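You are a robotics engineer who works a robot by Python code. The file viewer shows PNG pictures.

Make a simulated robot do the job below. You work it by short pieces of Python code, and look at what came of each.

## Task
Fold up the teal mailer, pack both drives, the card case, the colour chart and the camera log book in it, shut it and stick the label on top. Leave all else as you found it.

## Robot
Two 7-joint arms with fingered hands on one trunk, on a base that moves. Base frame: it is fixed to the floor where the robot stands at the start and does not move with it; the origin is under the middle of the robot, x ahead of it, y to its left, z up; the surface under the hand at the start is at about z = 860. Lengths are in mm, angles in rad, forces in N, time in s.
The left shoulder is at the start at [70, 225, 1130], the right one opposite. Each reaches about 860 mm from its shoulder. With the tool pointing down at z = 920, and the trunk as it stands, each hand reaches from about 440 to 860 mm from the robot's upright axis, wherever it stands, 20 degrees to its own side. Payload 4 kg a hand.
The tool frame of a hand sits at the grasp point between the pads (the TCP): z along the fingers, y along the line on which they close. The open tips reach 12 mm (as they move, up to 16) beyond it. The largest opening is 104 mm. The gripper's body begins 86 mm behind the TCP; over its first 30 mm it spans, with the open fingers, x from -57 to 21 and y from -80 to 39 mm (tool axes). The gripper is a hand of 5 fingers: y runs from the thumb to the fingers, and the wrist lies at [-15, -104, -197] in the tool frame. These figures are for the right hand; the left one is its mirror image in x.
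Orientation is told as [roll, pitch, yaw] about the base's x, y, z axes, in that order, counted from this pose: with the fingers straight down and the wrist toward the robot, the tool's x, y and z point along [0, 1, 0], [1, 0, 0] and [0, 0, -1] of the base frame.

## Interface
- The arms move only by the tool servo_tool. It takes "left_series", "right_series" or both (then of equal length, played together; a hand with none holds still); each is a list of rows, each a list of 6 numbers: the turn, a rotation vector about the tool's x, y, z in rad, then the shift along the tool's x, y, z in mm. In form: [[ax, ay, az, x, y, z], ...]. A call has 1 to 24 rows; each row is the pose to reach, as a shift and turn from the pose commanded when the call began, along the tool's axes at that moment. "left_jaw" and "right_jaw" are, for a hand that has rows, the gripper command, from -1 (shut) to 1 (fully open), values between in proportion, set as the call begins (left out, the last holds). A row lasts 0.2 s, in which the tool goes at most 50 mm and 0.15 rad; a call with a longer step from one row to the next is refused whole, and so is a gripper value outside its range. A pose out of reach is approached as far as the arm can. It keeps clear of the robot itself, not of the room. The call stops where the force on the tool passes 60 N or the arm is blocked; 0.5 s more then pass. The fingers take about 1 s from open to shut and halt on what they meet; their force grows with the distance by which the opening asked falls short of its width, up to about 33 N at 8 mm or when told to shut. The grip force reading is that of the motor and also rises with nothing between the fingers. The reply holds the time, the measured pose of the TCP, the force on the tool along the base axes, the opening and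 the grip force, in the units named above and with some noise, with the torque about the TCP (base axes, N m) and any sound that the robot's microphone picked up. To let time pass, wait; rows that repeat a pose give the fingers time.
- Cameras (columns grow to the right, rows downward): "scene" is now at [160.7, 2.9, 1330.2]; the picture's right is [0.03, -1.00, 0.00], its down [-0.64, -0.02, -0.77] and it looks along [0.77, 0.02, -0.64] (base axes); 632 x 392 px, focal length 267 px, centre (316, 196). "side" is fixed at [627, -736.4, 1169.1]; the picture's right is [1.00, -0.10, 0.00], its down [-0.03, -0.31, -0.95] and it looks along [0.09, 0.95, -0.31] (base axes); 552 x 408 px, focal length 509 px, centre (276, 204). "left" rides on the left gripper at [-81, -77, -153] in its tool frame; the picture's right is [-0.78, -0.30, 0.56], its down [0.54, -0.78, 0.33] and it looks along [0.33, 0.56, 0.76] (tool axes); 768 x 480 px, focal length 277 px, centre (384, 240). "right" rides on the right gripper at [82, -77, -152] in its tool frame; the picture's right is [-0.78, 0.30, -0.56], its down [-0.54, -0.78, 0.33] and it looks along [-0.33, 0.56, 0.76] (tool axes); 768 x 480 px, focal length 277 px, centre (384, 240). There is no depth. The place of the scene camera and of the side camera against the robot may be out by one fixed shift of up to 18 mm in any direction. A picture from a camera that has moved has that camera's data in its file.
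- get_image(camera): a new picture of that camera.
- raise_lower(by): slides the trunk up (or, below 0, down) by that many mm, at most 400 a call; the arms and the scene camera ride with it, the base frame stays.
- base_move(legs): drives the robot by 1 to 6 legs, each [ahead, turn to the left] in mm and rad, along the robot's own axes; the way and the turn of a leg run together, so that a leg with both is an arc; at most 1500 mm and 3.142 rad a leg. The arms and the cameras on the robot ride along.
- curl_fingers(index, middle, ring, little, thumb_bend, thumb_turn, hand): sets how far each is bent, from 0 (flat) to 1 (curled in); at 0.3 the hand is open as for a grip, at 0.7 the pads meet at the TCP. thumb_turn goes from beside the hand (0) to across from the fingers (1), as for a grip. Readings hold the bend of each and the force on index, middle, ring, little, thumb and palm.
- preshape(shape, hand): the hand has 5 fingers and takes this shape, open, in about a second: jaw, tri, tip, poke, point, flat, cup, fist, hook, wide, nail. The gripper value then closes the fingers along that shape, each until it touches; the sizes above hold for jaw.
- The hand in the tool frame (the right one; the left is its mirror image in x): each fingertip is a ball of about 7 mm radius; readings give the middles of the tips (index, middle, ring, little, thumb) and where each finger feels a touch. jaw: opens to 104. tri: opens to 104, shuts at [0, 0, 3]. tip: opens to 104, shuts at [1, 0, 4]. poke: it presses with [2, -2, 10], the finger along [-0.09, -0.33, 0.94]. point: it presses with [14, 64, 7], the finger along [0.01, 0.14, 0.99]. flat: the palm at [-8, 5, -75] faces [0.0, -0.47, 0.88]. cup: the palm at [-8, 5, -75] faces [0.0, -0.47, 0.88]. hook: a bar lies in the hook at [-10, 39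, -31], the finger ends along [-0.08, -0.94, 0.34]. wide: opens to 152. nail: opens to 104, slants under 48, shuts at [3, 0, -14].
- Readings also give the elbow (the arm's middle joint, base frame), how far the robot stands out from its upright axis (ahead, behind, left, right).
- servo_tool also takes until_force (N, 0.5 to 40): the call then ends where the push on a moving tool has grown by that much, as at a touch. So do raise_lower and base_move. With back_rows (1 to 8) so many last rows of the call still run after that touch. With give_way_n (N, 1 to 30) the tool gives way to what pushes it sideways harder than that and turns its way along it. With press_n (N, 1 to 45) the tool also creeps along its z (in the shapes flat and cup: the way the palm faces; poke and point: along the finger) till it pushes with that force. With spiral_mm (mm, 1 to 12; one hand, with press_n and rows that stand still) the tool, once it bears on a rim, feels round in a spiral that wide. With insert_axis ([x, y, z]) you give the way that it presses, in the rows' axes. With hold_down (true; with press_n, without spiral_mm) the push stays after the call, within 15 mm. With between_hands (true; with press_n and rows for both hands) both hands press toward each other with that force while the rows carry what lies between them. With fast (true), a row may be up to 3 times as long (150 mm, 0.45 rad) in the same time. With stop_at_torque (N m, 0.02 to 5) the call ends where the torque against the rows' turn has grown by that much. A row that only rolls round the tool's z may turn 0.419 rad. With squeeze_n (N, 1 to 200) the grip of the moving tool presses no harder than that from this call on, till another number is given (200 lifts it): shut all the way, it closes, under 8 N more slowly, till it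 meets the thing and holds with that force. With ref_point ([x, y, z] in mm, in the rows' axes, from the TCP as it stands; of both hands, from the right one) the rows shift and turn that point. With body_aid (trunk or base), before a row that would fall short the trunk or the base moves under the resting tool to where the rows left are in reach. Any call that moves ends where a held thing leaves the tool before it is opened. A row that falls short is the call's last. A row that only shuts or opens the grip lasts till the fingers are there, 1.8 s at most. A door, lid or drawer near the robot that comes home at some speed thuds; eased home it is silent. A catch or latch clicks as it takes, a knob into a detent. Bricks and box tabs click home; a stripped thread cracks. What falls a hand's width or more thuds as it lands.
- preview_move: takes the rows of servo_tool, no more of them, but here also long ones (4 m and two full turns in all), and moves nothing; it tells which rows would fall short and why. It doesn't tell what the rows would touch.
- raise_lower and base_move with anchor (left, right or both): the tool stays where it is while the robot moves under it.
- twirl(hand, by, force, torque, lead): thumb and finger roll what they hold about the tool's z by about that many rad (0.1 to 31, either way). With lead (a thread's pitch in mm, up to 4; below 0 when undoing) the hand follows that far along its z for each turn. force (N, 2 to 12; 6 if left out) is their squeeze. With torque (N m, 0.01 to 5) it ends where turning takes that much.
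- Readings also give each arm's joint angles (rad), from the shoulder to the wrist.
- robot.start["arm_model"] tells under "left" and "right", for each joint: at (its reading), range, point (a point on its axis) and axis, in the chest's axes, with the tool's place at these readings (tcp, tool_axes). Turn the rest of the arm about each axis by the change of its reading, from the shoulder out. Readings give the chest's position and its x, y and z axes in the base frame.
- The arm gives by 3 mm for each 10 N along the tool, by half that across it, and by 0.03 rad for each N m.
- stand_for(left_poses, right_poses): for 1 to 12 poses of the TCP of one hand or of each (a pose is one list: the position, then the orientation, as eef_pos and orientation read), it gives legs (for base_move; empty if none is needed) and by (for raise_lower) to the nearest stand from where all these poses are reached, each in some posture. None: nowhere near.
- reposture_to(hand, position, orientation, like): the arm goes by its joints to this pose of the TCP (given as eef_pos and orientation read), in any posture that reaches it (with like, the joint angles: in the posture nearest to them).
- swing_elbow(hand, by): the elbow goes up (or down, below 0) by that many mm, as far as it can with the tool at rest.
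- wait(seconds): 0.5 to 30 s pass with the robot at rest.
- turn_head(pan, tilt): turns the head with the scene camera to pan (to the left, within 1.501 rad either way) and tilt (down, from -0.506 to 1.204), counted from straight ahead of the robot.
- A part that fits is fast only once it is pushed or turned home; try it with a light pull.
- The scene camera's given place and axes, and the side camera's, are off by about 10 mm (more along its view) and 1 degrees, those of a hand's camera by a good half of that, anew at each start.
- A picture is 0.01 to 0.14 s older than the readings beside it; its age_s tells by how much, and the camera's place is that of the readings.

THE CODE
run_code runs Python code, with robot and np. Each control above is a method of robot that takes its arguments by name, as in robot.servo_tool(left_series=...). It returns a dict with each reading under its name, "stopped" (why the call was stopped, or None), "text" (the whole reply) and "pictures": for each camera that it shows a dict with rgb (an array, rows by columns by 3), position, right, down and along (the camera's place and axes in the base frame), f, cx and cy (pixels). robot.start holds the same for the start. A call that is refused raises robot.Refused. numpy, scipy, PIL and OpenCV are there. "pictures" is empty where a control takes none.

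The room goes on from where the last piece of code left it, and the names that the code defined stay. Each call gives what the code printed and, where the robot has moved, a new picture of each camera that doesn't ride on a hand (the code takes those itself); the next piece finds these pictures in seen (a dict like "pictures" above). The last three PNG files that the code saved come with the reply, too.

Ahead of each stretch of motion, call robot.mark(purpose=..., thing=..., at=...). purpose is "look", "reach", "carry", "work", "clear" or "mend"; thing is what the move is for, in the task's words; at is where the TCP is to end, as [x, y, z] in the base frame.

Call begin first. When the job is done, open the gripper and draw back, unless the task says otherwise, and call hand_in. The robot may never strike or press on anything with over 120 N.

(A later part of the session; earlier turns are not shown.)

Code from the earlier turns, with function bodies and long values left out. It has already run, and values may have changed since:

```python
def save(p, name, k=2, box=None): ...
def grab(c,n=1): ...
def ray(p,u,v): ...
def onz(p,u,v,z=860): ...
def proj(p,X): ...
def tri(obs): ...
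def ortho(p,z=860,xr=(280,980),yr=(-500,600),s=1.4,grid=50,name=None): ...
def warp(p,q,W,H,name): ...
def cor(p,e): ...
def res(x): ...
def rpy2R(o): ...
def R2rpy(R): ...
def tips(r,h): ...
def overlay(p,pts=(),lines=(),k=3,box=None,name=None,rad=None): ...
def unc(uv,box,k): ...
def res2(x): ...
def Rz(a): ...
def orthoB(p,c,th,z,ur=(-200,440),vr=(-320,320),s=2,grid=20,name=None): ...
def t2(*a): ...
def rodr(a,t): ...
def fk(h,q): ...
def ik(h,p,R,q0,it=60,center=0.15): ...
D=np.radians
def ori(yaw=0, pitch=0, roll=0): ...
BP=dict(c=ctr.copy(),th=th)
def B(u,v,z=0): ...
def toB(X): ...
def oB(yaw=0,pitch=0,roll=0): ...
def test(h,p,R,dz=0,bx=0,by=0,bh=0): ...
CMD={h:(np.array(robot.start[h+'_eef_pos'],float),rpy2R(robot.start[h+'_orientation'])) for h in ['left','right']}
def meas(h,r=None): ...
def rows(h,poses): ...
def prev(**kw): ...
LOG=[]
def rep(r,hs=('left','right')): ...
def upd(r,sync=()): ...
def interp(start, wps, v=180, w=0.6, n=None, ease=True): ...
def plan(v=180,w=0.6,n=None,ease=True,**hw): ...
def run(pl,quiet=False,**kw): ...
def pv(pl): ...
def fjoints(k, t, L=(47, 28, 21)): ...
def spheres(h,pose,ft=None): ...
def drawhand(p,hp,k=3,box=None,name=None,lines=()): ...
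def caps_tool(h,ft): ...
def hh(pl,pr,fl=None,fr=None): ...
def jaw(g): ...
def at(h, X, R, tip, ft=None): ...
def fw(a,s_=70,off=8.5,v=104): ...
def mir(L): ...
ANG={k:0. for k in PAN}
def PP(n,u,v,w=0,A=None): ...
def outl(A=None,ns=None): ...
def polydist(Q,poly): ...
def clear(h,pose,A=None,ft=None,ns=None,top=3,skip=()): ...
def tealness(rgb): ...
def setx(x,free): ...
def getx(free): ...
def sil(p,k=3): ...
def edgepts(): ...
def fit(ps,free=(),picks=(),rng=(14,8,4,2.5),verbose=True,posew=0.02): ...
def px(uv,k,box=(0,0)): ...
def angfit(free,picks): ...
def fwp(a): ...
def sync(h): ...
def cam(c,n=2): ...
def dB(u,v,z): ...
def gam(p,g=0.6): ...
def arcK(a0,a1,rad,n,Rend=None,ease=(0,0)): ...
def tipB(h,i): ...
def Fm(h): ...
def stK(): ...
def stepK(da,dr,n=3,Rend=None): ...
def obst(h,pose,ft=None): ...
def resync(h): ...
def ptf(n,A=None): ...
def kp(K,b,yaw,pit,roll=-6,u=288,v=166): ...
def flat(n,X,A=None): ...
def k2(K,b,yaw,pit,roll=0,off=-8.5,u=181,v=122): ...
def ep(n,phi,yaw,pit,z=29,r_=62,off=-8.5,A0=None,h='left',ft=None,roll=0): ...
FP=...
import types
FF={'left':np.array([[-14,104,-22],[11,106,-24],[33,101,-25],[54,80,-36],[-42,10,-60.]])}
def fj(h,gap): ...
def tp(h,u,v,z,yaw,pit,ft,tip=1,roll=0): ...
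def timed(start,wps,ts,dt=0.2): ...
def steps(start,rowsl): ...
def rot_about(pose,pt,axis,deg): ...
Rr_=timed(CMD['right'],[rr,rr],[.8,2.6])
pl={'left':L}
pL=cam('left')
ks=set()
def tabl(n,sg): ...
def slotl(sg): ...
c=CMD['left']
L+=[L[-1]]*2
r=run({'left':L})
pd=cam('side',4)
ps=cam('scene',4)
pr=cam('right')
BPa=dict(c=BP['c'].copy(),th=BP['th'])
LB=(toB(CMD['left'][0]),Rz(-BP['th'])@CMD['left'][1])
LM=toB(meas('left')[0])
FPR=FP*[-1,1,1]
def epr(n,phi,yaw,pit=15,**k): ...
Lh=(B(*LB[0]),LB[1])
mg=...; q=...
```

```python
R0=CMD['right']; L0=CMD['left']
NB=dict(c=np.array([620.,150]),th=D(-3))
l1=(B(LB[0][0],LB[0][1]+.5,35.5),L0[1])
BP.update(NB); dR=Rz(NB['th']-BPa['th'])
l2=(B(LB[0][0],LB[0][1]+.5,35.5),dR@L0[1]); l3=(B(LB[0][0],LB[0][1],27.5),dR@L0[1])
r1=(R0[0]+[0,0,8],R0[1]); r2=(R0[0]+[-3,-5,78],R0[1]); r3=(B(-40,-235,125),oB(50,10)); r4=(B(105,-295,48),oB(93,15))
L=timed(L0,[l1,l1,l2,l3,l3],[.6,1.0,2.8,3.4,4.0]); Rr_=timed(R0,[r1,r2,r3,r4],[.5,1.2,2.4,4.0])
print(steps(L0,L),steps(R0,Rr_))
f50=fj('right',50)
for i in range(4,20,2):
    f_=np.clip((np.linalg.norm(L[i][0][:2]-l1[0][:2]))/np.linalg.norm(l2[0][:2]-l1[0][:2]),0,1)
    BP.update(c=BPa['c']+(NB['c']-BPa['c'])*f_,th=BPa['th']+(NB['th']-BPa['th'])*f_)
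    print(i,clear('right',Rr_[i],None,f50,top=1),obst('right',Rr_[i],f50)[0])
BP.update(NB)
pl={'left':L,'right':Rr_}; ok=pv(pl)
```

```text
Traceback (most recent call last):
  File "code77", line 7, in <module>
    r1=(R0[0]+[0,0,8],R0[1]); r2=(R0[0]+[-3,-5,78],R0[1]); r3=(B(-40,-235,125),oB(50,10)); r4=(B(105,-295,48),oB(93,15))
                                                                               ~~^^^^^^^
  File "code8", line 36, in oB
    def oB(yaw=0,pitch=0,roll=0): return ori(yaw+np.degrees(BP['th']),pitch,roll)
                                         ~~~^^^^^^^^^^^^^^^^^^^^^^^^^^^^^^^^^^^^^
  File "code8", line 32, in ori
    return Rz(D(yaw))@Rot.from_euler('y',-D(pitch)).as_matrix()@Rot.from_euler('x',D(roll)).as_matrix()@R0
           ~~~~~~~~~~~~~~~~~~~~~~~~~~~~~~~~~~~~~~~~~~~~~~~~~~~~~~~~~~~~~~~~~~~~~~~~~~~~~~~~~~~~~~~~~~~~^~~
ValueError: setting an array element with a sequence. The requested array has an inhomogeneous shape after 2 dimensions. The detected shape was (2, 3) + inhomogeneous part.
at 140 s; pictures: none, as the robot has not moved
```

```python
R0=np.array([[0,1,0],[1,0,0],[0,0,-1.]]); print(np.round(rpy2R([0,0,0]),2))
used=set()
def names(co):
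    s=set(co.co_names)
    for c_ in co.co_consts:
        if isinstance(c_,types.CodeType): s|=names(c_)
    return s
for nme in ['save','grab','ray','onz','proj','tri','ortho','cor','rpy2R','tips','overlay','orthoB','fk','ik','ori','B','toB','oB','test','meas','rows','prev','rep','upd','interp','plan','run','pv','cam','fjoints','caps_tool','spheres','drawhand','hh','jaw','at','ptf','PP','outl','clear','setx','getx','sil','edgepts','fit','px','angfit','sync','dB','gam','tipB','Fm','obst','flat','ep']:
    used|={n for n in names(globals()[nme].__code__) if n in globals() and not callable(globals()[n]) and not isinstance(globals()[n],types.ModuleType)}
print(used)
BP.update(BPa)
Rs=CMD['right']; Ls=CMD['left']
l1=(B(LB[0][0],LB[0][1]+.5,35.5),Ls[1])
BP.update(NB); dR=Rz(NB['th']-BPa['th'])
l2=(B(LB[0][0],LB[0][1]+.5,35.5),dR@Ls[1]); l3=(B(LB[0][0],LB[0][1],27.5),dR@Ls[1])
r1=(Rs[0]+[0,0,8],Rs[1]); r2=(Rs[0]+[-3,-5,78],Rs[1]); r3=(B(-40,-235,125),oB(50,10)); r4=(B(105,-295,48),oB(93,15))
L=timed(Ls,[l1,l1,l2,l3,l3],[.6,1.0,2.8,3.4,4.0]); Rr_=timed(Rs,[r1,r2,r3,r4],[.5,1.2,2.4,4.0])
print(steps(Ls,L),steps(Rs,Rr_))
f50=fj('right',50)
for i in range(4,20,2):
    f_=np.clip((np.linalg.norm(L[i][0][:2]-l1[0][:2]))/np.linalg.norm(l2[0][:2]-l1[0][:2]),0,1)
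    BP.update(c=BPa['c']+(NB['c']-BPa['c'])*f_,th=BPa['th']+(NB['th']-BPa['th'])*f_)
    print(i,clear('right',Rr_[i],None,f50,top=1),obst('right',Rr_[i],f50)[0])
BP.update(NB)
pl={'left':L,'right':Rr_}; ok=pv(pl)
```

```text
[[ 0.  1.  0.]
 [ 1.  0.  0.]
 [ 0.  0. -1.]]
{'EP', 'FP', 'ET', 'SFIX', 'E', 'EN', 'robot', 'LOG', 'R0', 'LAST', 'T', 'AMn', 'BP', 'KN', 'OB', 'PAN', 'ANG', 'CMD'}
(np.float64(22.6), np.float64(0.041)) (np.float64(31.8), np.float64(0.125))
4 [(19, 'F', 'ix3')] (198, 'disp', 'lt3')
6 [(22, 'F', 'ix3')] (193, 'disp', 'lt3')
8 [(33, 'F', 'ix3')] (165, 'disp', 'th3')
10 [(39, 'eFR', 'th3')] (114, 'disp', 'th3')
12 [(55, 'WR', 'rg1')] (89, 'disp', 'th3')
14 [(45, 'WR', 'rg1')] (93, 'disp', 'th2')
16 [(44, 'eKR', 'md3')] (80, 'footage', 'rg3')
18 [(29, 'table', 'th3')] (48, 'footage', 'rg3')
every row is in reach
at 140 s; pictures: scene, side
```

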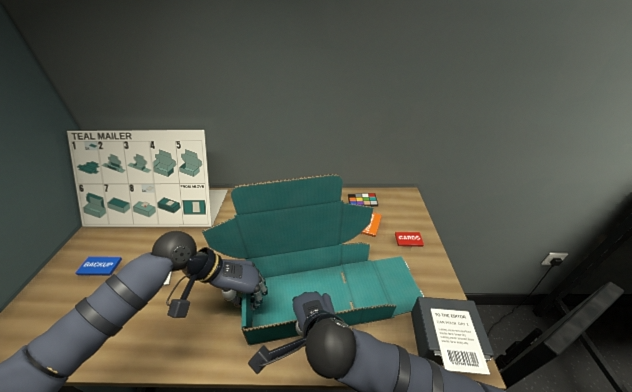

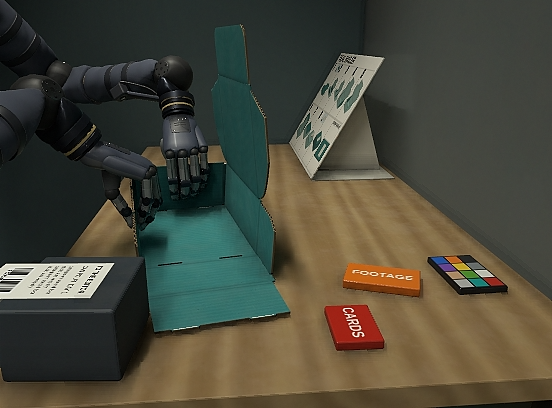

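```python
robot.mark(purpose='reach',thing='teal mailer, right back ear (the left hand shifts the box clear of the dispenser)',at=[float(x) for x in Rr_[-1][0]])
r=run(pl,right_jaw=jaw(50),squeeze_n=200)
ps=cam('scene'); pd=cam('side'); pL=cam('left'); pr=cam('right')
fit([ps,pd,pr,pL],['K','lid','F'])
overlay(ps,lines=outl(),k=3,box=(120,140,450,380),name='s.png'); overlay(gam(pr),k=2,name='r.png');overlay(gam(pd),lines=outl(),k=2,name='d.png')
```

```text
!! lag left [-1.6 -0.7  7.5]
t 144.8 stopped: None
L B [ -7.  123.5  35. ] rpy [ -0.2   2.9 -93.1] F(B) [-5.1 -0.3 16.1] gap 10.2 ff [16.4, 9.5, 3.3, 0.0, 28.0, 0.0] q [ 0.7  0.6 -0.6  1.1  1.4 -1.5 -1.5]
R B [ 106.8 -298.3   47. ] rpy [ -0.3 -14.8  90. ] F(B) [0.1 0.5 0.3] gap 49.8 ff [0.0, 0.1, 0.0, 0.0, 0.1, 0.0] q [ 1.1  0.3 -0.9  0.4  1.8 -1.4 -1.7]
  > left_touch: [[-9.0, 8.8, 3.0], [10.8, 7.5, 1.5], [26.8, 6.4, -1.7], -, [-1.2, -1.1, 1.0]]
  > left joints allow a turn about the tool's z of: [1.745, -4.887]
  > right joints allow a turn about the tool's z of: [3.491, 0.0]
fit [623.7 148.   -0.3] {'K': 88.4, 'lid': 6.1, 'F': 88.2} n [184, 72, 78, 135] med 0.49 picks []
at 145 s; pictures: scene, side, s.png, r.png, d.png
```

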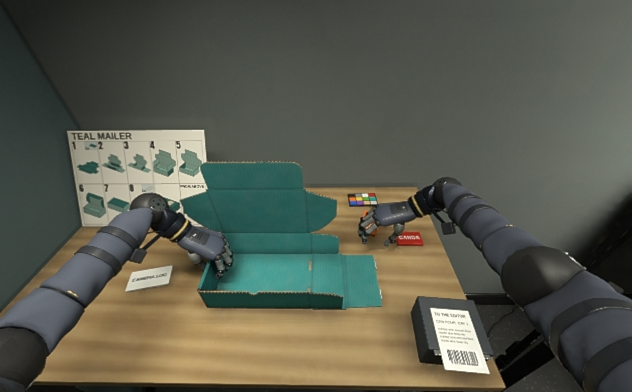

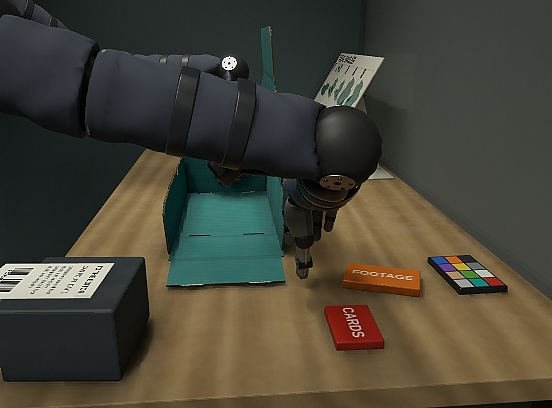

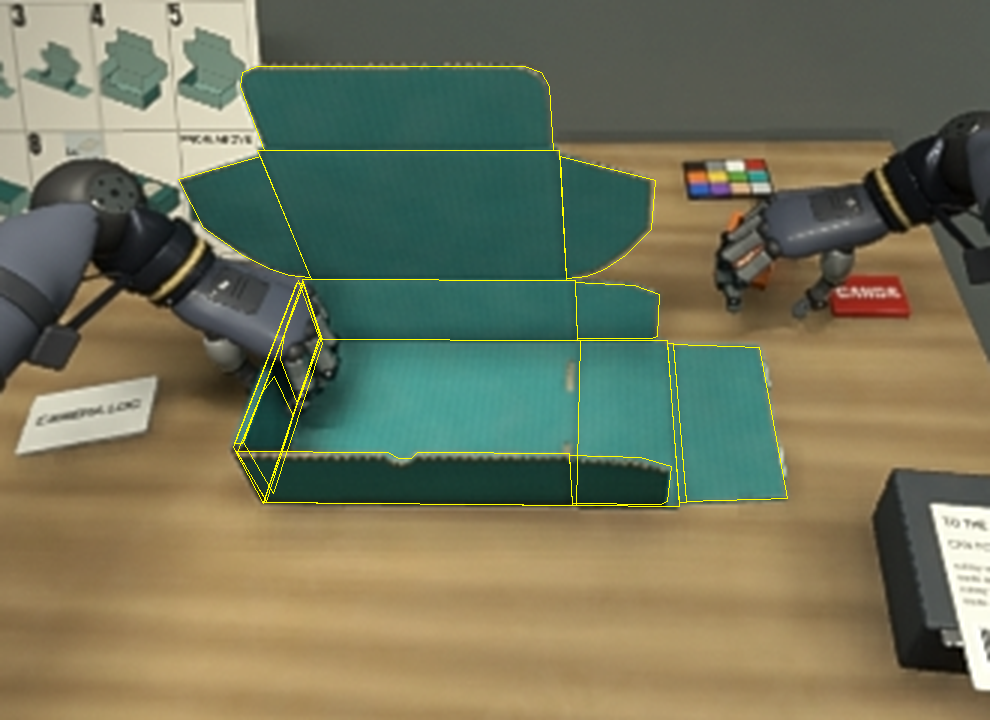

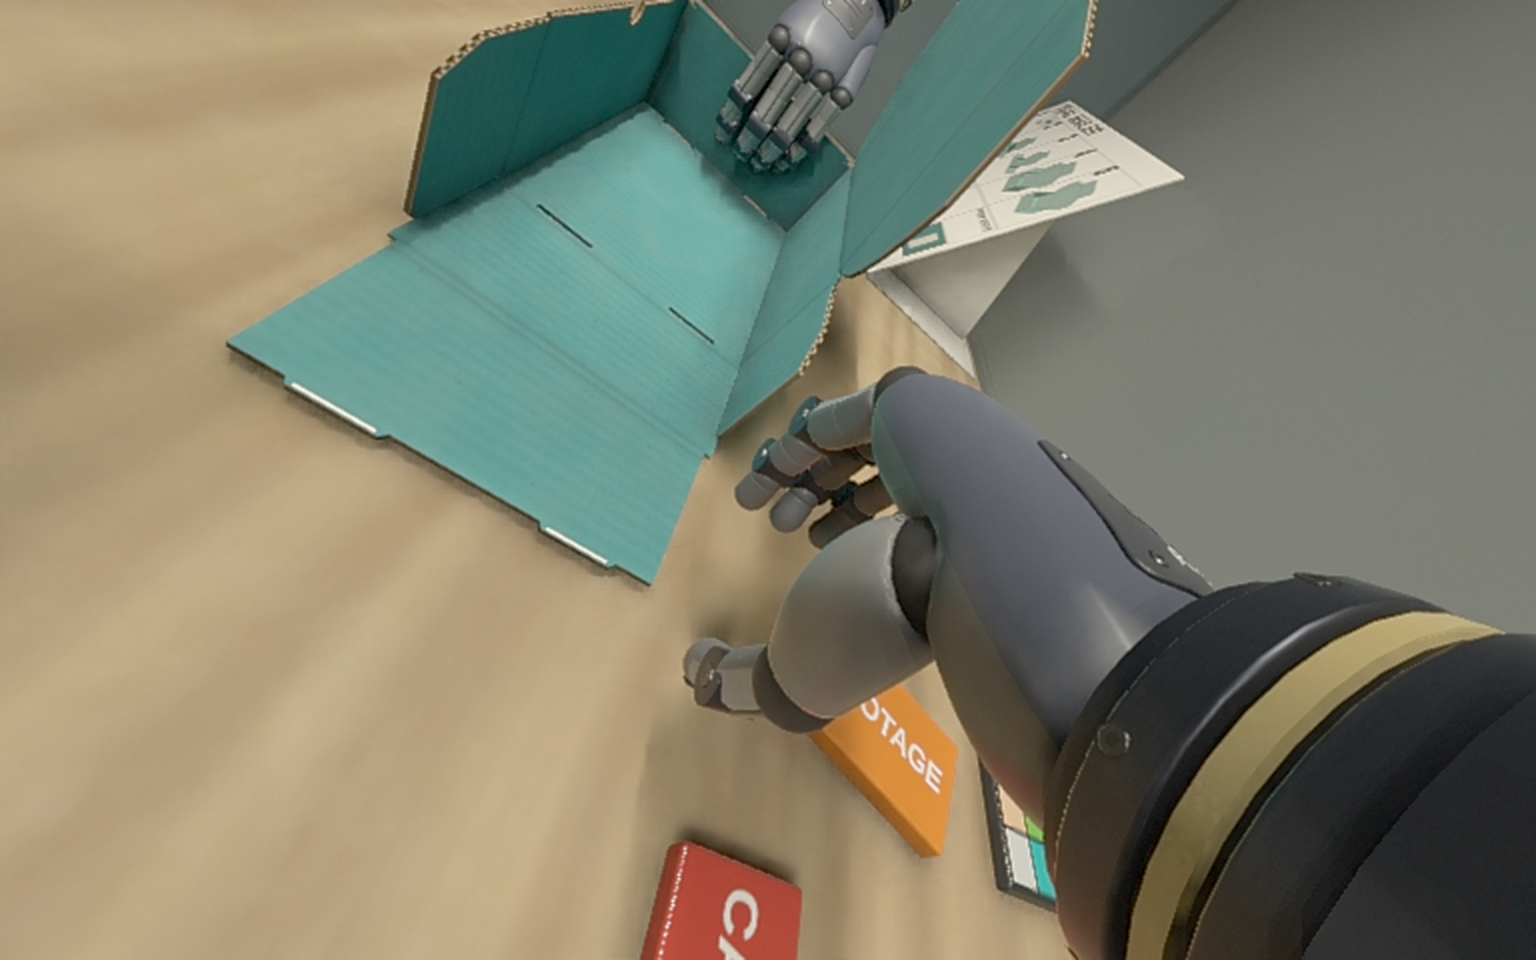

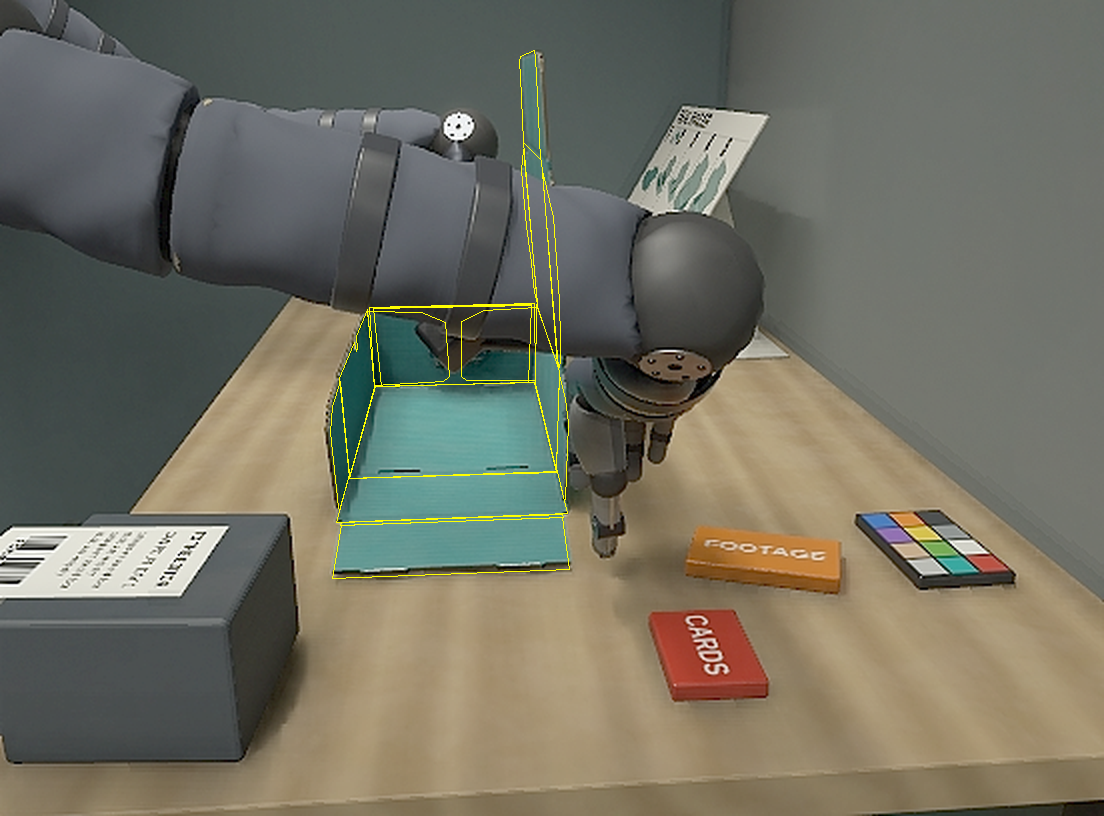

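```python
pr=cam('right',6)
overlay(gam(pr),k=12,box=(305,35,405,130),name='r.png'); overlay(gam(pr),k=8,box=(100,160,230,240),name='r2.png')
for su in (1,-1):
    print([toB(onz(pr,q,862)).round(1) for q in ([(269.5,102.5),(296,123)] if su<0 else [(334.5,154),(356.5,171.5)])])
```

```text
Traceback (most recent call last):
  File "code80", line 5, in <module>
    print([toB(onz(pr,q,862)).round(1) for q in ([(269.5,102.5),(296,123)] if su<0 else [(334.5,154),(356.5,171.5)])])
               ~~~^^^^^^^^^^
  File "code2", line 11, in onz
    d=ray(p,u,v); o=np.array(p['position']); return o+d*(z-o[2])/d[2]
  File "code2", line 8, in ray
    d=np.array(p['along'])+np.array(p['right'])*(u-p['cx'])/p['f']+np.array(p['down'])*(v-p['cy'])/p['f']
                                                 ~^~~~~~~~
TypeError: unsupported operand type(s) for -: 'tuple' and 'float'
at 145 s; pictures: r.png, r2.png
```

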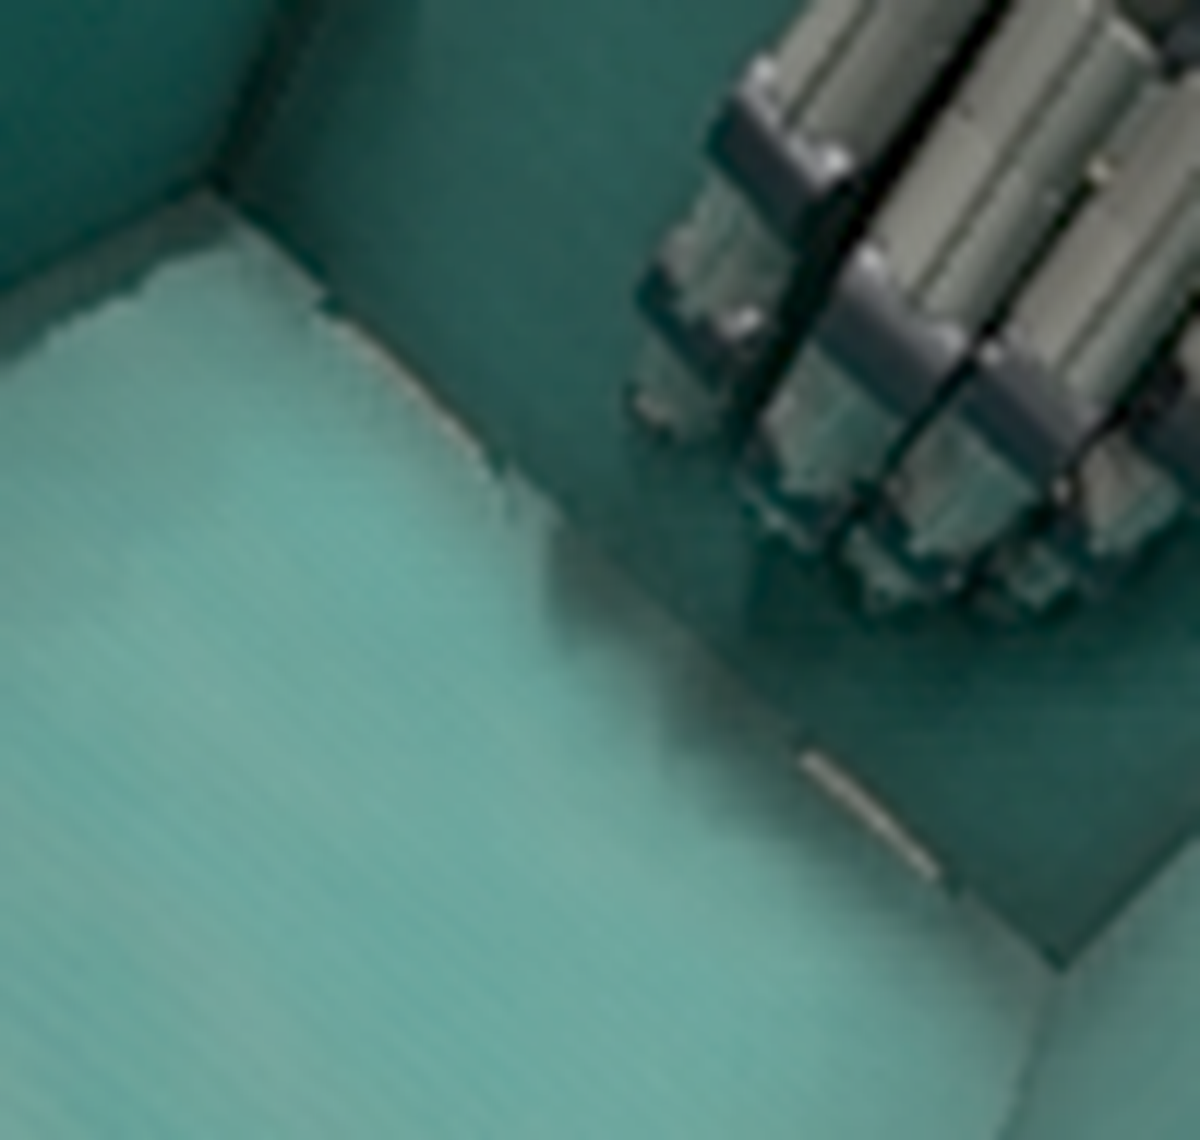

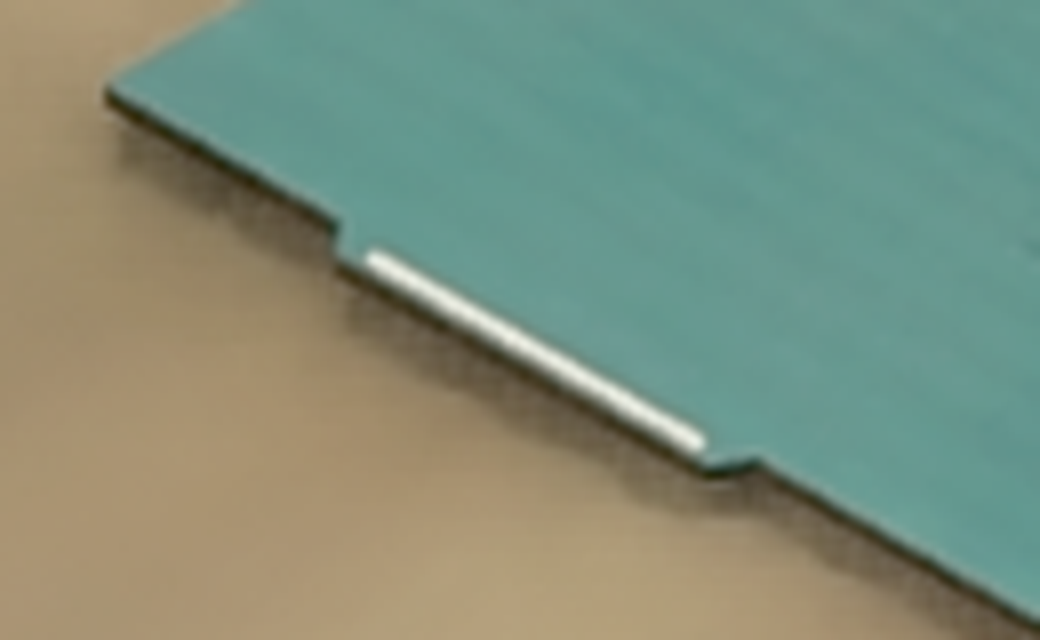

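```python
robot.mark(purpose='reach',thing='teal mailer, right back ear',at=[float(x) for x in epr('eKR',0,80,r_=61,off=-15)[0][0]])
r=upd(robot.preshape(shape='point',hand='right')); FPR=np.array(r['right_fingertips']); print(FPR)
FPR0=FP*[-1,1,1]; FPR=np.vstack([FPR[0],FPR0[1:]])
s0=epr('eKR',0,80,r_=61,off=-16)[0]
seq=[epr('eKR',phi,yaw,r_=61) for phi,yaw in ((10,80),(30,80),(60,79),(90,76),(115,70),(142,62))]
for p,A in seq: print(A['eKR'],toB(p[0]).round(),clear('right',p,A,FPR,top=2,skip=['ix3']),obst('right',p,FPR)[0])
a=timed(CMD['right'],[(s0[0]+[3,-28,14],oB(84,15)),s0],[.5,1.0])
print([clear('right',q,None,FPR,top=1)[0] for q in a])
b=interp(a[-1],[s_[0] for s_ in seq],v=75); b+=[b[-1]]*2
print(len(a),len(b)); ok=pv({'right':a+b})
```

```text
[[ 13.7  63.5  -0.9]
 [-10.2  -8.  -51.9]
 [-24.8  -9.8 -60.4]
 [-38.9 -10.7 -60.2]
 [ 17.5  33.6 -27.9]]
10 [  83. -248.   13.] [(-1, 'eKR', 'ix2'), (35, 'IR', 'th2')] (46, 'footage', 'lt1')
30 [  63. -243.   13.] [(-1, 'eKR', 'ix2'), (36, 'IR', 'th2')] (58, 'footage', 'lt1')
60 [  36. -224.   14.] [(0, 'eKR', 'ix2'), (37, 'IR', 'th2')] (57, 'disp', 'cam')
90 [  20. -195.   14.] [(0, 'eKR', 'ix2'), (37, 'SR', 'th2')] (74, 'disp', 'cam')
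115 [  16. -168.   14.] [(0, 'eKR', 'ix2'), (27, 'WR', 'palm')] (82, 'disp', 'wrist')
142 [  22. -141.   14.] [(0, 'eKR', 'ix2'), (15, 'WR', 'palm')] (88, 'disp', 'wrist')
[(23, 'eKR', 'ix3'), (14, 'eKR', 'ix3'), (8, 'eKR', 'ix2'), (5, 'eKR', 'ix2'), (5, 'eKR', 'ix2')]
5 15
every row is in reach
at 146 s; pictures: scene, side
```

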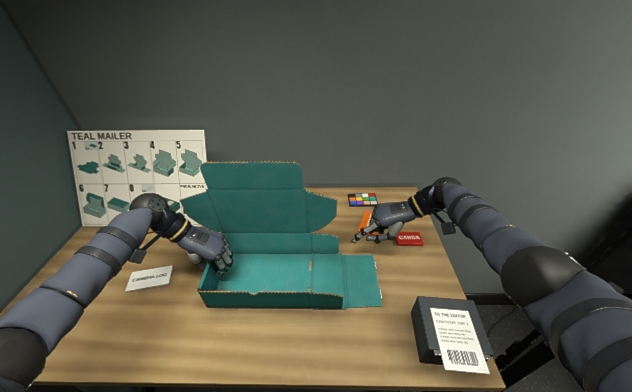

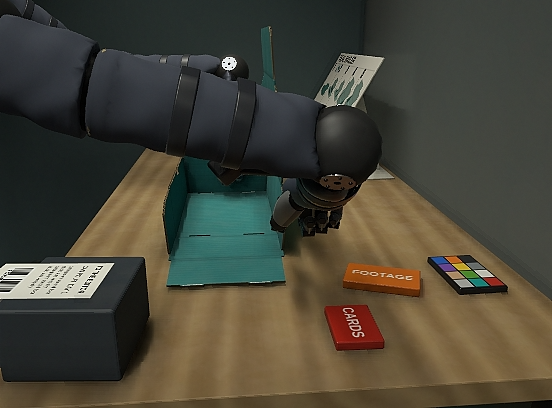

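```python
robot.mark(purpose='work',thing='teal mailer, fold the right back ear in',at=[float(x) for x in b[-1][0]])
r=run({'right':a+b}); print(Fm('left'))
ps=cam('scene'); pd=cam('side'); pL=cam('left'); pr=cam('right')
ANG['eKR']=140
fit([ps,pd,pL],['K','lid']); print(flat('eKR',tips(r,'right')[0]))
overlay(ps,lines=outl(),k=3,box=(120,140,450,380),name='s.png'); overlay(gam(pr),lines=outl(),k=1.5,name='r.png');overlay(gam(pL),lines=outl(),k=1.5,name='l.png')
```

```text
t 150.7 stopped: None
R B [  23.1 -143.7   13. ] rpy [ -0.2 -15.2  61.7] F(B) [-1.5 -2.1  0.1] gap 0.0 ff [1.5, 0.0, 0.1, 0.0, 0.1, 0.0] q [ 0.7  0.4 -1.   1.3  1.2 -0.7 -0.6]
  > left_mean force: [-3.5, 0.27, 14.58]
  > left_touch: [[-3.7, 7.9, 3.7], [11.0, 7.1, 1.8], [27.2, 6.4, -1.2], -, [-1.2, -2.0, 0.3]]
  > right_mean force: [-0.94, -1.31, -0.17]
  > right_touch: [[9.7, 68.7, 5.5], -, -, -, -]
  > right joints allow a turn about the tool's z of: [1.571, -1.396]
[-3.5   0.25 14.58]
fit [625.4 148.4   0.4] {'K': 85.5, 'lid': 10.0} n [169, 95, 103] med 0.49 picks []
[ 106.76 -183.92  -12.17]
at 151 s; pictures: scene, side, s.png, r.png, l.png
```

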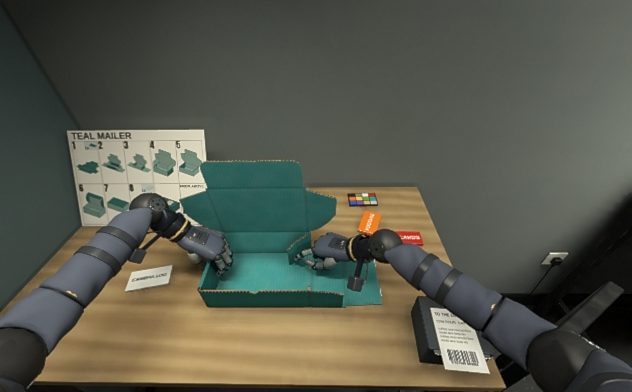

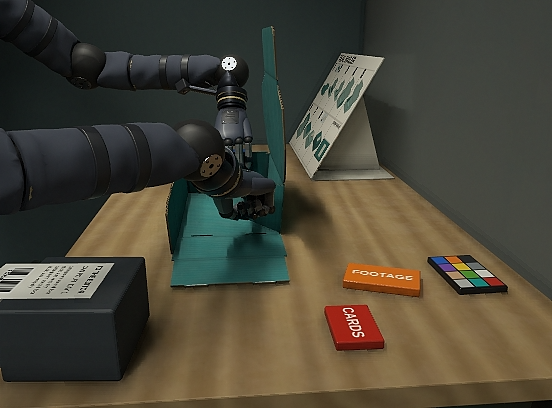

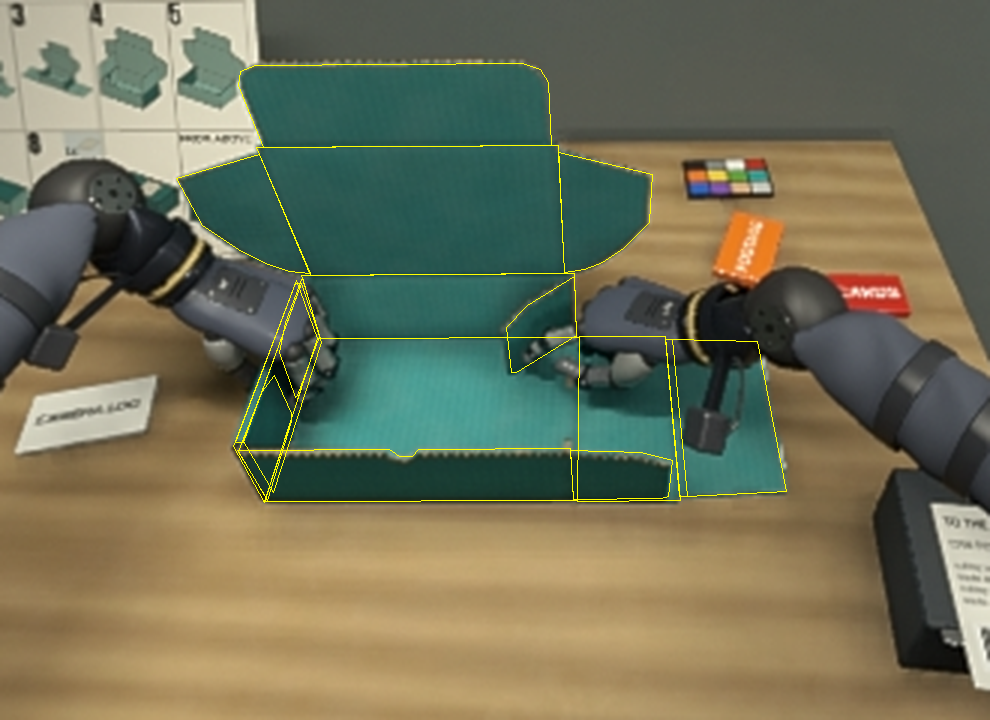

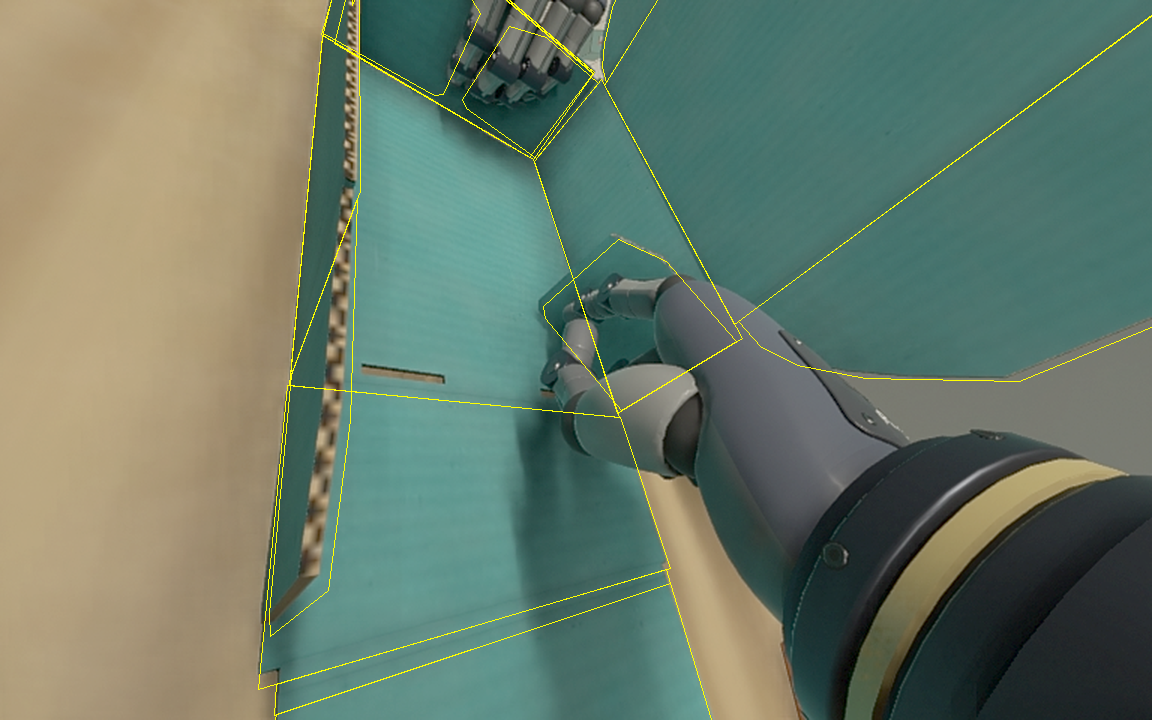

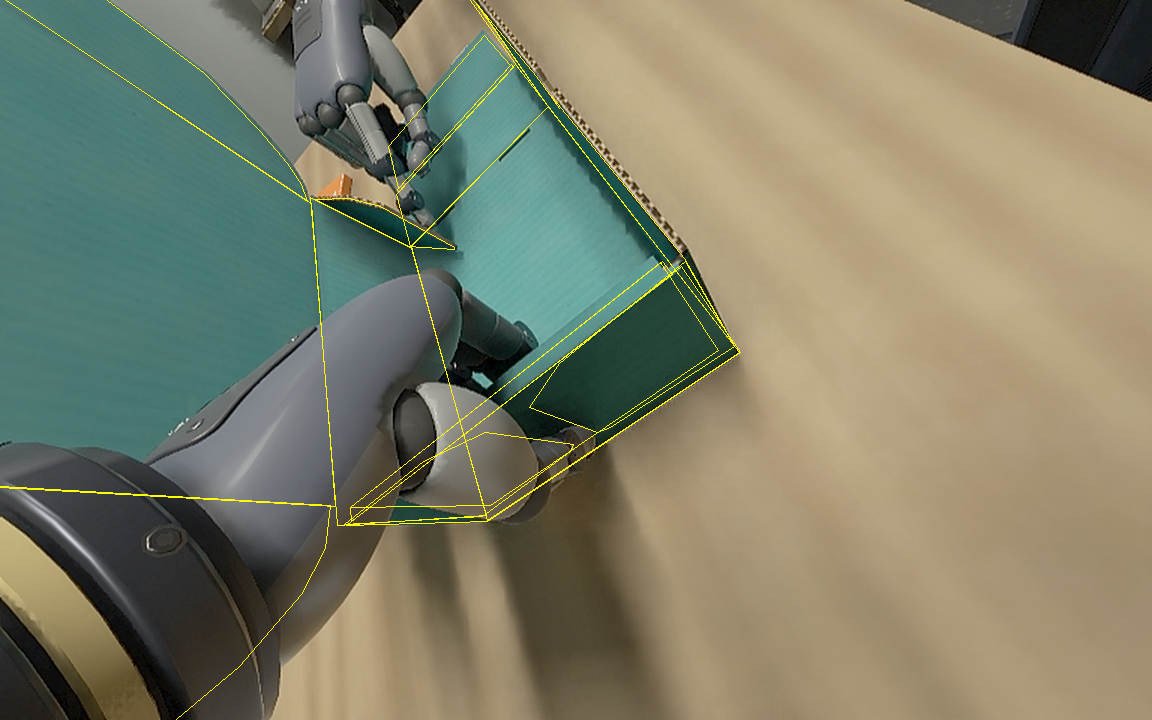

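```python
ANG.update(eKR=92,K=87,lid=8,F=88.5)
wp=[epr('eKR',115,68)[0],epr('eKR',88,72,off=-10)[0],at('right',B(-20,-190,34),oB(74,15),0,FPR),at('right',B(-70,-218,32),oB(74,15),0,FPR),at('right',B(-98,-211,28),oB(72,15),0,FPR),epr('eFR',0,72,z=25,off=-14)[0]]
a=interp(CMD['right'],wp,v=130); print([(clear('right',q,None,FPR,top=1)[0],obst('right',q,FPR)[0][0]) for q in a][3:])
seq=[epr('eFR',phi,yaw,z=25,r_=61) for phi,yaw in ((8,72),(30,72),(60,74),(90,75),(115,76),(143,78))]
b=interp(a[-1],[s_[0] for s_ in seq],v=75); b+=[b[-1]]*2
print([obst('right',q,FPR)[0] for q in b[::3]],len(a),len(b))
if pv({'right':a+b}) and min(obst('right',q,FPR)[0][0] for q in a+b)>12:
    robot.mark(purpose='reach',thing='teal mailer, right front ear',at=[float(x) for x in a[-1][0]])
    r=run({'right':a},quiet=True); print(flat('eFR',tips(r,'right')[0]),r['stopped'])
    robot.mark(purpose='work',thing='teal mailer, fold the right front ear in',at=[float(x) for x in b[-1][0]])
    r=run({'right':b}); print(Fm('left'))
    ps=cam('scene'); pd=cam('side'); pL=cam('left'); pr=cam('right')
    ANG['eFR']=140
    fit([ps,pd,pL],['K','lid']); print(flat('eFR',tips(r,'right')[0]))
    overlay(ps,lines=outl(),k=3,box=(120,140,450,380),name='s.png'); overlay(gam(pr),k=2,name='r.png');overlay(gam(pL),lines=outl(),k=1.5,name='l.png')
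```

```text
[((20, 'eKR', 'ix3'), 67), ((24, 'SR', 'ix3'), 55), ((24, 'SR', 'ix3'), 49), ((23, 'IR', 'ix3'), 22), ((9, 'eFR', 'ix3'), 13), ((9, 'eFR', 'ix2'), 16), ((4, 'eFR', 'ix2'), 25), ((3, 'eFR', 'ix2'), 27)]
[(27, 'disp', 'arm'), (29, 'disp', 'arm'), (51, 'disp', 'arm'), (69, 'disp', 'wrist'), (74, 'disp', 'wrist')] 11 15
every row is in reach
[-105.96 -188.65  -13.35] None
t 156.5 stopped: None
R B [ -36.3 -143.5    8.7] rpy [ -0.3 -15.4  77.9] F(B) [ 1.2 -1.2  0.5] gap 96.1 ff [1.3, 0.0, 0.0, 0.0, 0.0, 0.1] q [ 0.7  0.4 -1.   1.4  1.5 -0.8 -0.9]
  > left_mean force: [-2.89, 0.28, 15.28]
  > left_touch: [[-2.9, 8.3, 2.8], [10.6, 6.4, 2.1], [27.8, 6.0, -1.2], -, [-1.5, -2.2, 0.2]]
  > right_mean force: [0.49, -0.13, 0.24]
  > right_touch: [[17.6, 68.1, 5.8], -, -, -, -]
  > right joints allow a turn about the tool's z of: [1.92, -2.269]
[-2.89  0.3  15.28]
fit [627.2 148.4   1.1] {'K': 87.1, 'lid': 7.4} n [141, 105, 106] med 0.52 picks []
[-104.72 -183.52   -7.12]
at 157 s; pictures: scene, side, s.png, r.png, l.png
```

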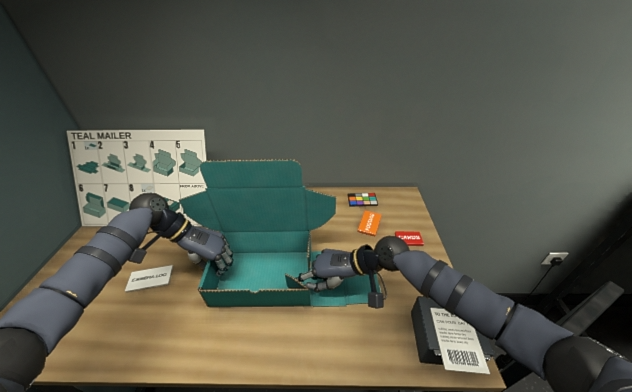

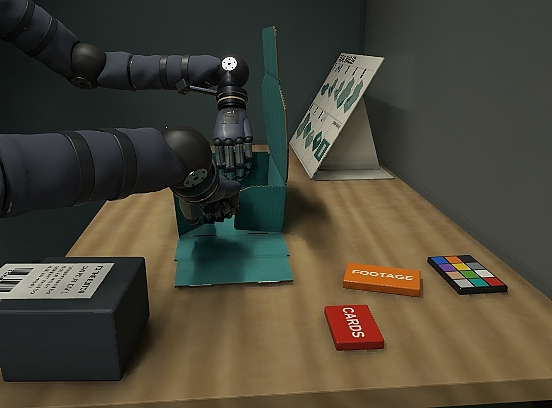

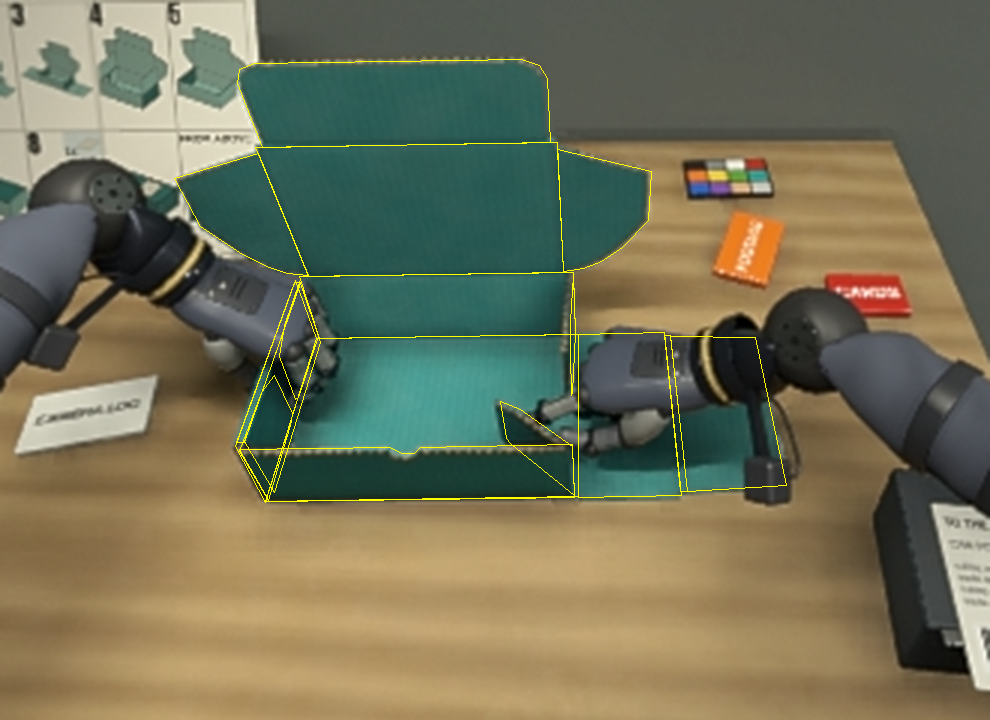

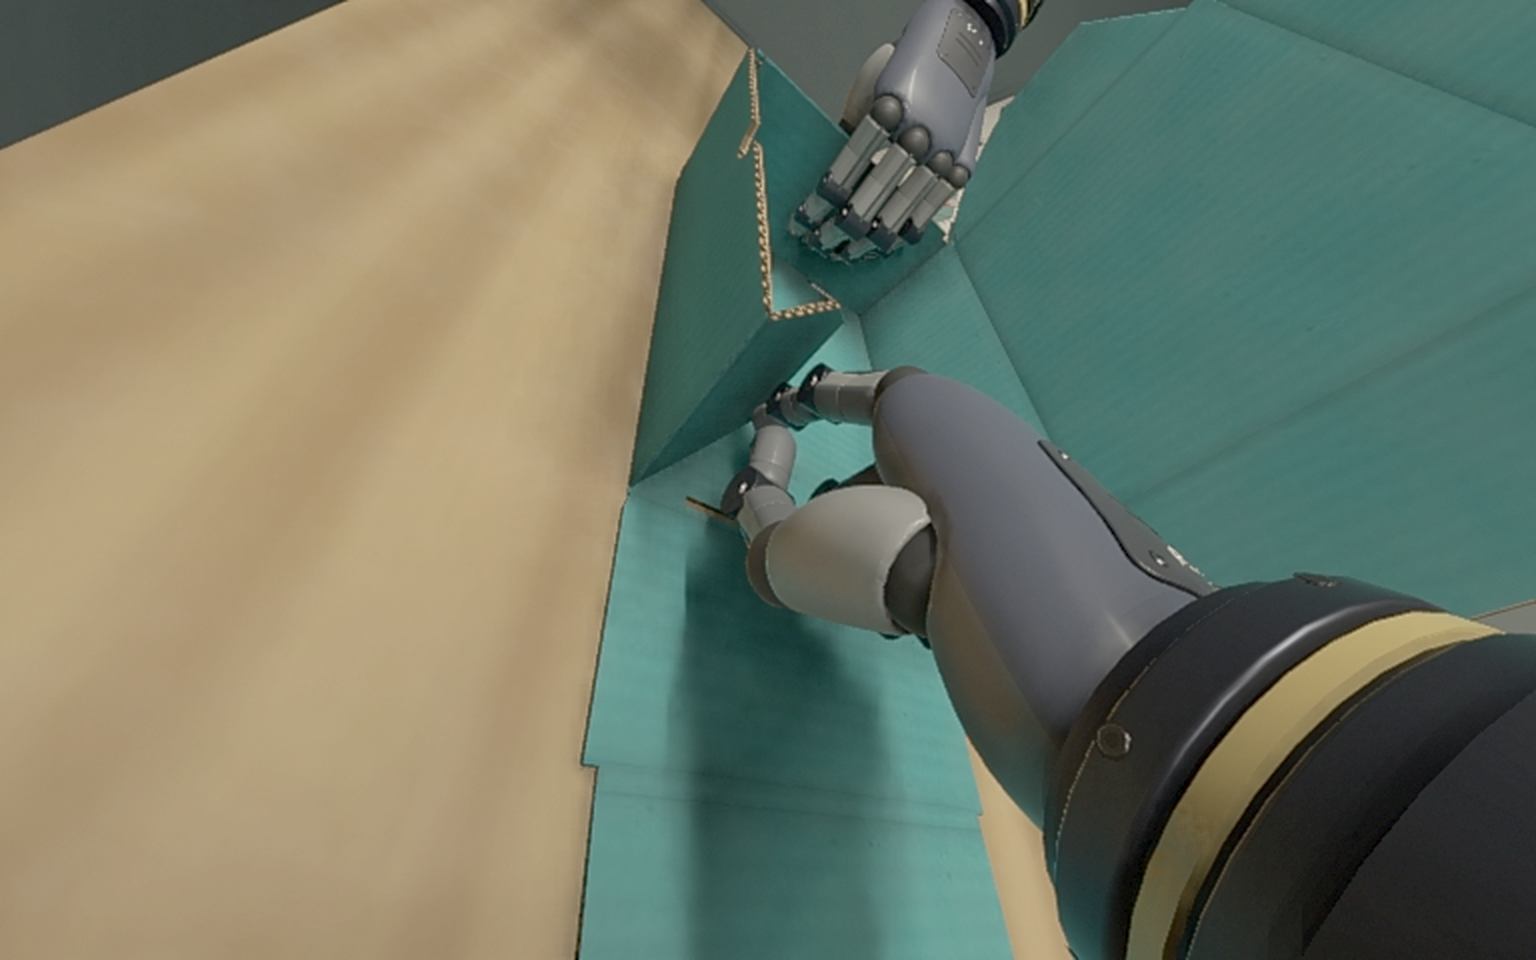

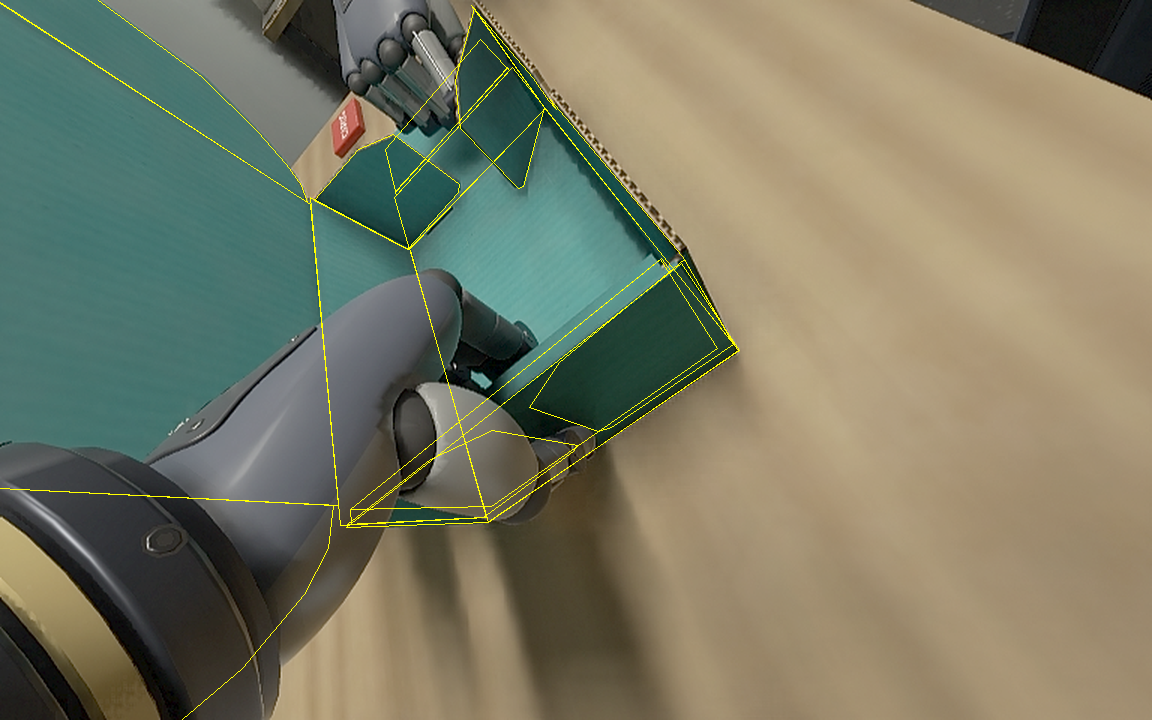

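```python
off=CMD['right'][0]-epr('eFR',143,78,z=25,r_=61)[0][0]
wl=[(epr('eFR',a_,78,z=25,r_=61)[0][0]+off,oB(78,15)) for a_ in (122,104,86)]
wl2=wl+[(B(-24,-245,16),oB(80,14)),(B(-15,-408,22),oB(85,11))]
Rr_=timed(CMD['right'],wl2,[.45,.75,1.05,1.45,2.6])
print([obst('right',q,FPR)[0] for q in Rr_[5::2]],obst('right',Rr_[-1],FF['right']))
pre=tp('right',0,-318,15,85,12,FF['right']); print(toB(pre[0]),obst('right',pre,FF['right']),clear('right',pre,None,FF['right']),obst('right',tp('right',0,-250,18,85,12,FF['right']),FF['right']))
if pv({'right':Rr_}):
    robot.mark(purpose='reach',thing='teal mailer (right side wall)',at=[float(x) for x in pre[0]])
    r=run({'right':Rr_},quiet=True)
    r=upd(robot.preshape(shape='flat',hand='right')); print(r['right_fingertips'])
    ANG.update(eFR=92)
    LH0=CMD['left']; uax=Rz(BP['th'])@[1,0,0]
    lt=rot_about(LH0,B(0,127.5,-6.5),uax,-10)
    print(toB(LH0[0]),toB(lt[0]))
    pl={'left':timed(LH0,[lt],[1.2]),'right':timed(CMD['right'],[pre],[1.2])}
    if pv(pl):
        robot.mark(purpose='work',thing='teal mailer (tip it to get under the right side wall)',at=[float(x) for x in lt[0]])
        r=run(pl)
    ps=cam('scene'); pd=cam('side'); pL=cam('left'); pr=cam('right')
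    overlay(ps,lines=outl(),k=3,box=(120,140,450,380),name='s.png'); overlay(gam(pr),lines=outl(),k=1.5,name='r.png');overlay(gam(pL),lines=outl(),k=1.5,name='l.png')
```

```text
[(57, 'disp', 'cam'), (54, 'label', 'cam'), (58, 'disp', 'th1'), (64, 'disp', 'th2')] [(44, 'disp', 'th3'), (70, 'label', 'th3')]
[ -19.11 -413.66  -22.79] [(37, 'disp', 'cam'), (55, 'cards', 'lt3')] [(6, 'table', 'rg3'), (17, 'IR', 'md3'), (95, 'PR', 'md3')] [(21, 'disp', 'cam'), (23, 'label', 'cam')]
every row is in reach
[[12.7, 93.4, -20.5], [-11.0, 102.5, -14.5], [-31.9, 91.4, -17.3], [-53.4, 66.6, -27.6], [41.6, 56.1, -47.8]]
[ -3.73 126.09  27.5 ] [ -3.73 132.02  27.23]
every row is in reach
t 162.9 stopped: None
L B [ -3.4 129.5  32. ] rpy [  0.6  -6.9 -93.2] F(B) [-2.  -3.1 12.4] gap 12.0 ff [17.4, 9.1, 3.5, 1.6, 28.0, 0.0] q [ 0.7  0.6 -0.5  1.   1.6 -1.5 -1.6]
R B [ -18.  -415.9  -22.8] rpy [ -0.3 -11.9  86.2] F(B) [ 0.4 -0.6 -0.2] gap 0.3 ff [0.1, 0.0, 0.1, 0.1, 0.0, 0.1] q [ 0.7  0.7 -0.8  0.9  1.8 -1.3 -1.7]
  > left_touch: [[-2.4, 9.4, 3.0], [11.7, 8.2, 1.9], [26.2, 6.8, -2.2], [42.7, 7.2, -12.5], [-1.2, -0.2, 0.4]]
  > left joints allow a turn about the tool's z of: [1.396, -5.061]
  > right joints allow a turn about the tool's z of: [0.873, -0.698]
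at 163 s; pictures: scene, side, s.png, r.png, l.png
```

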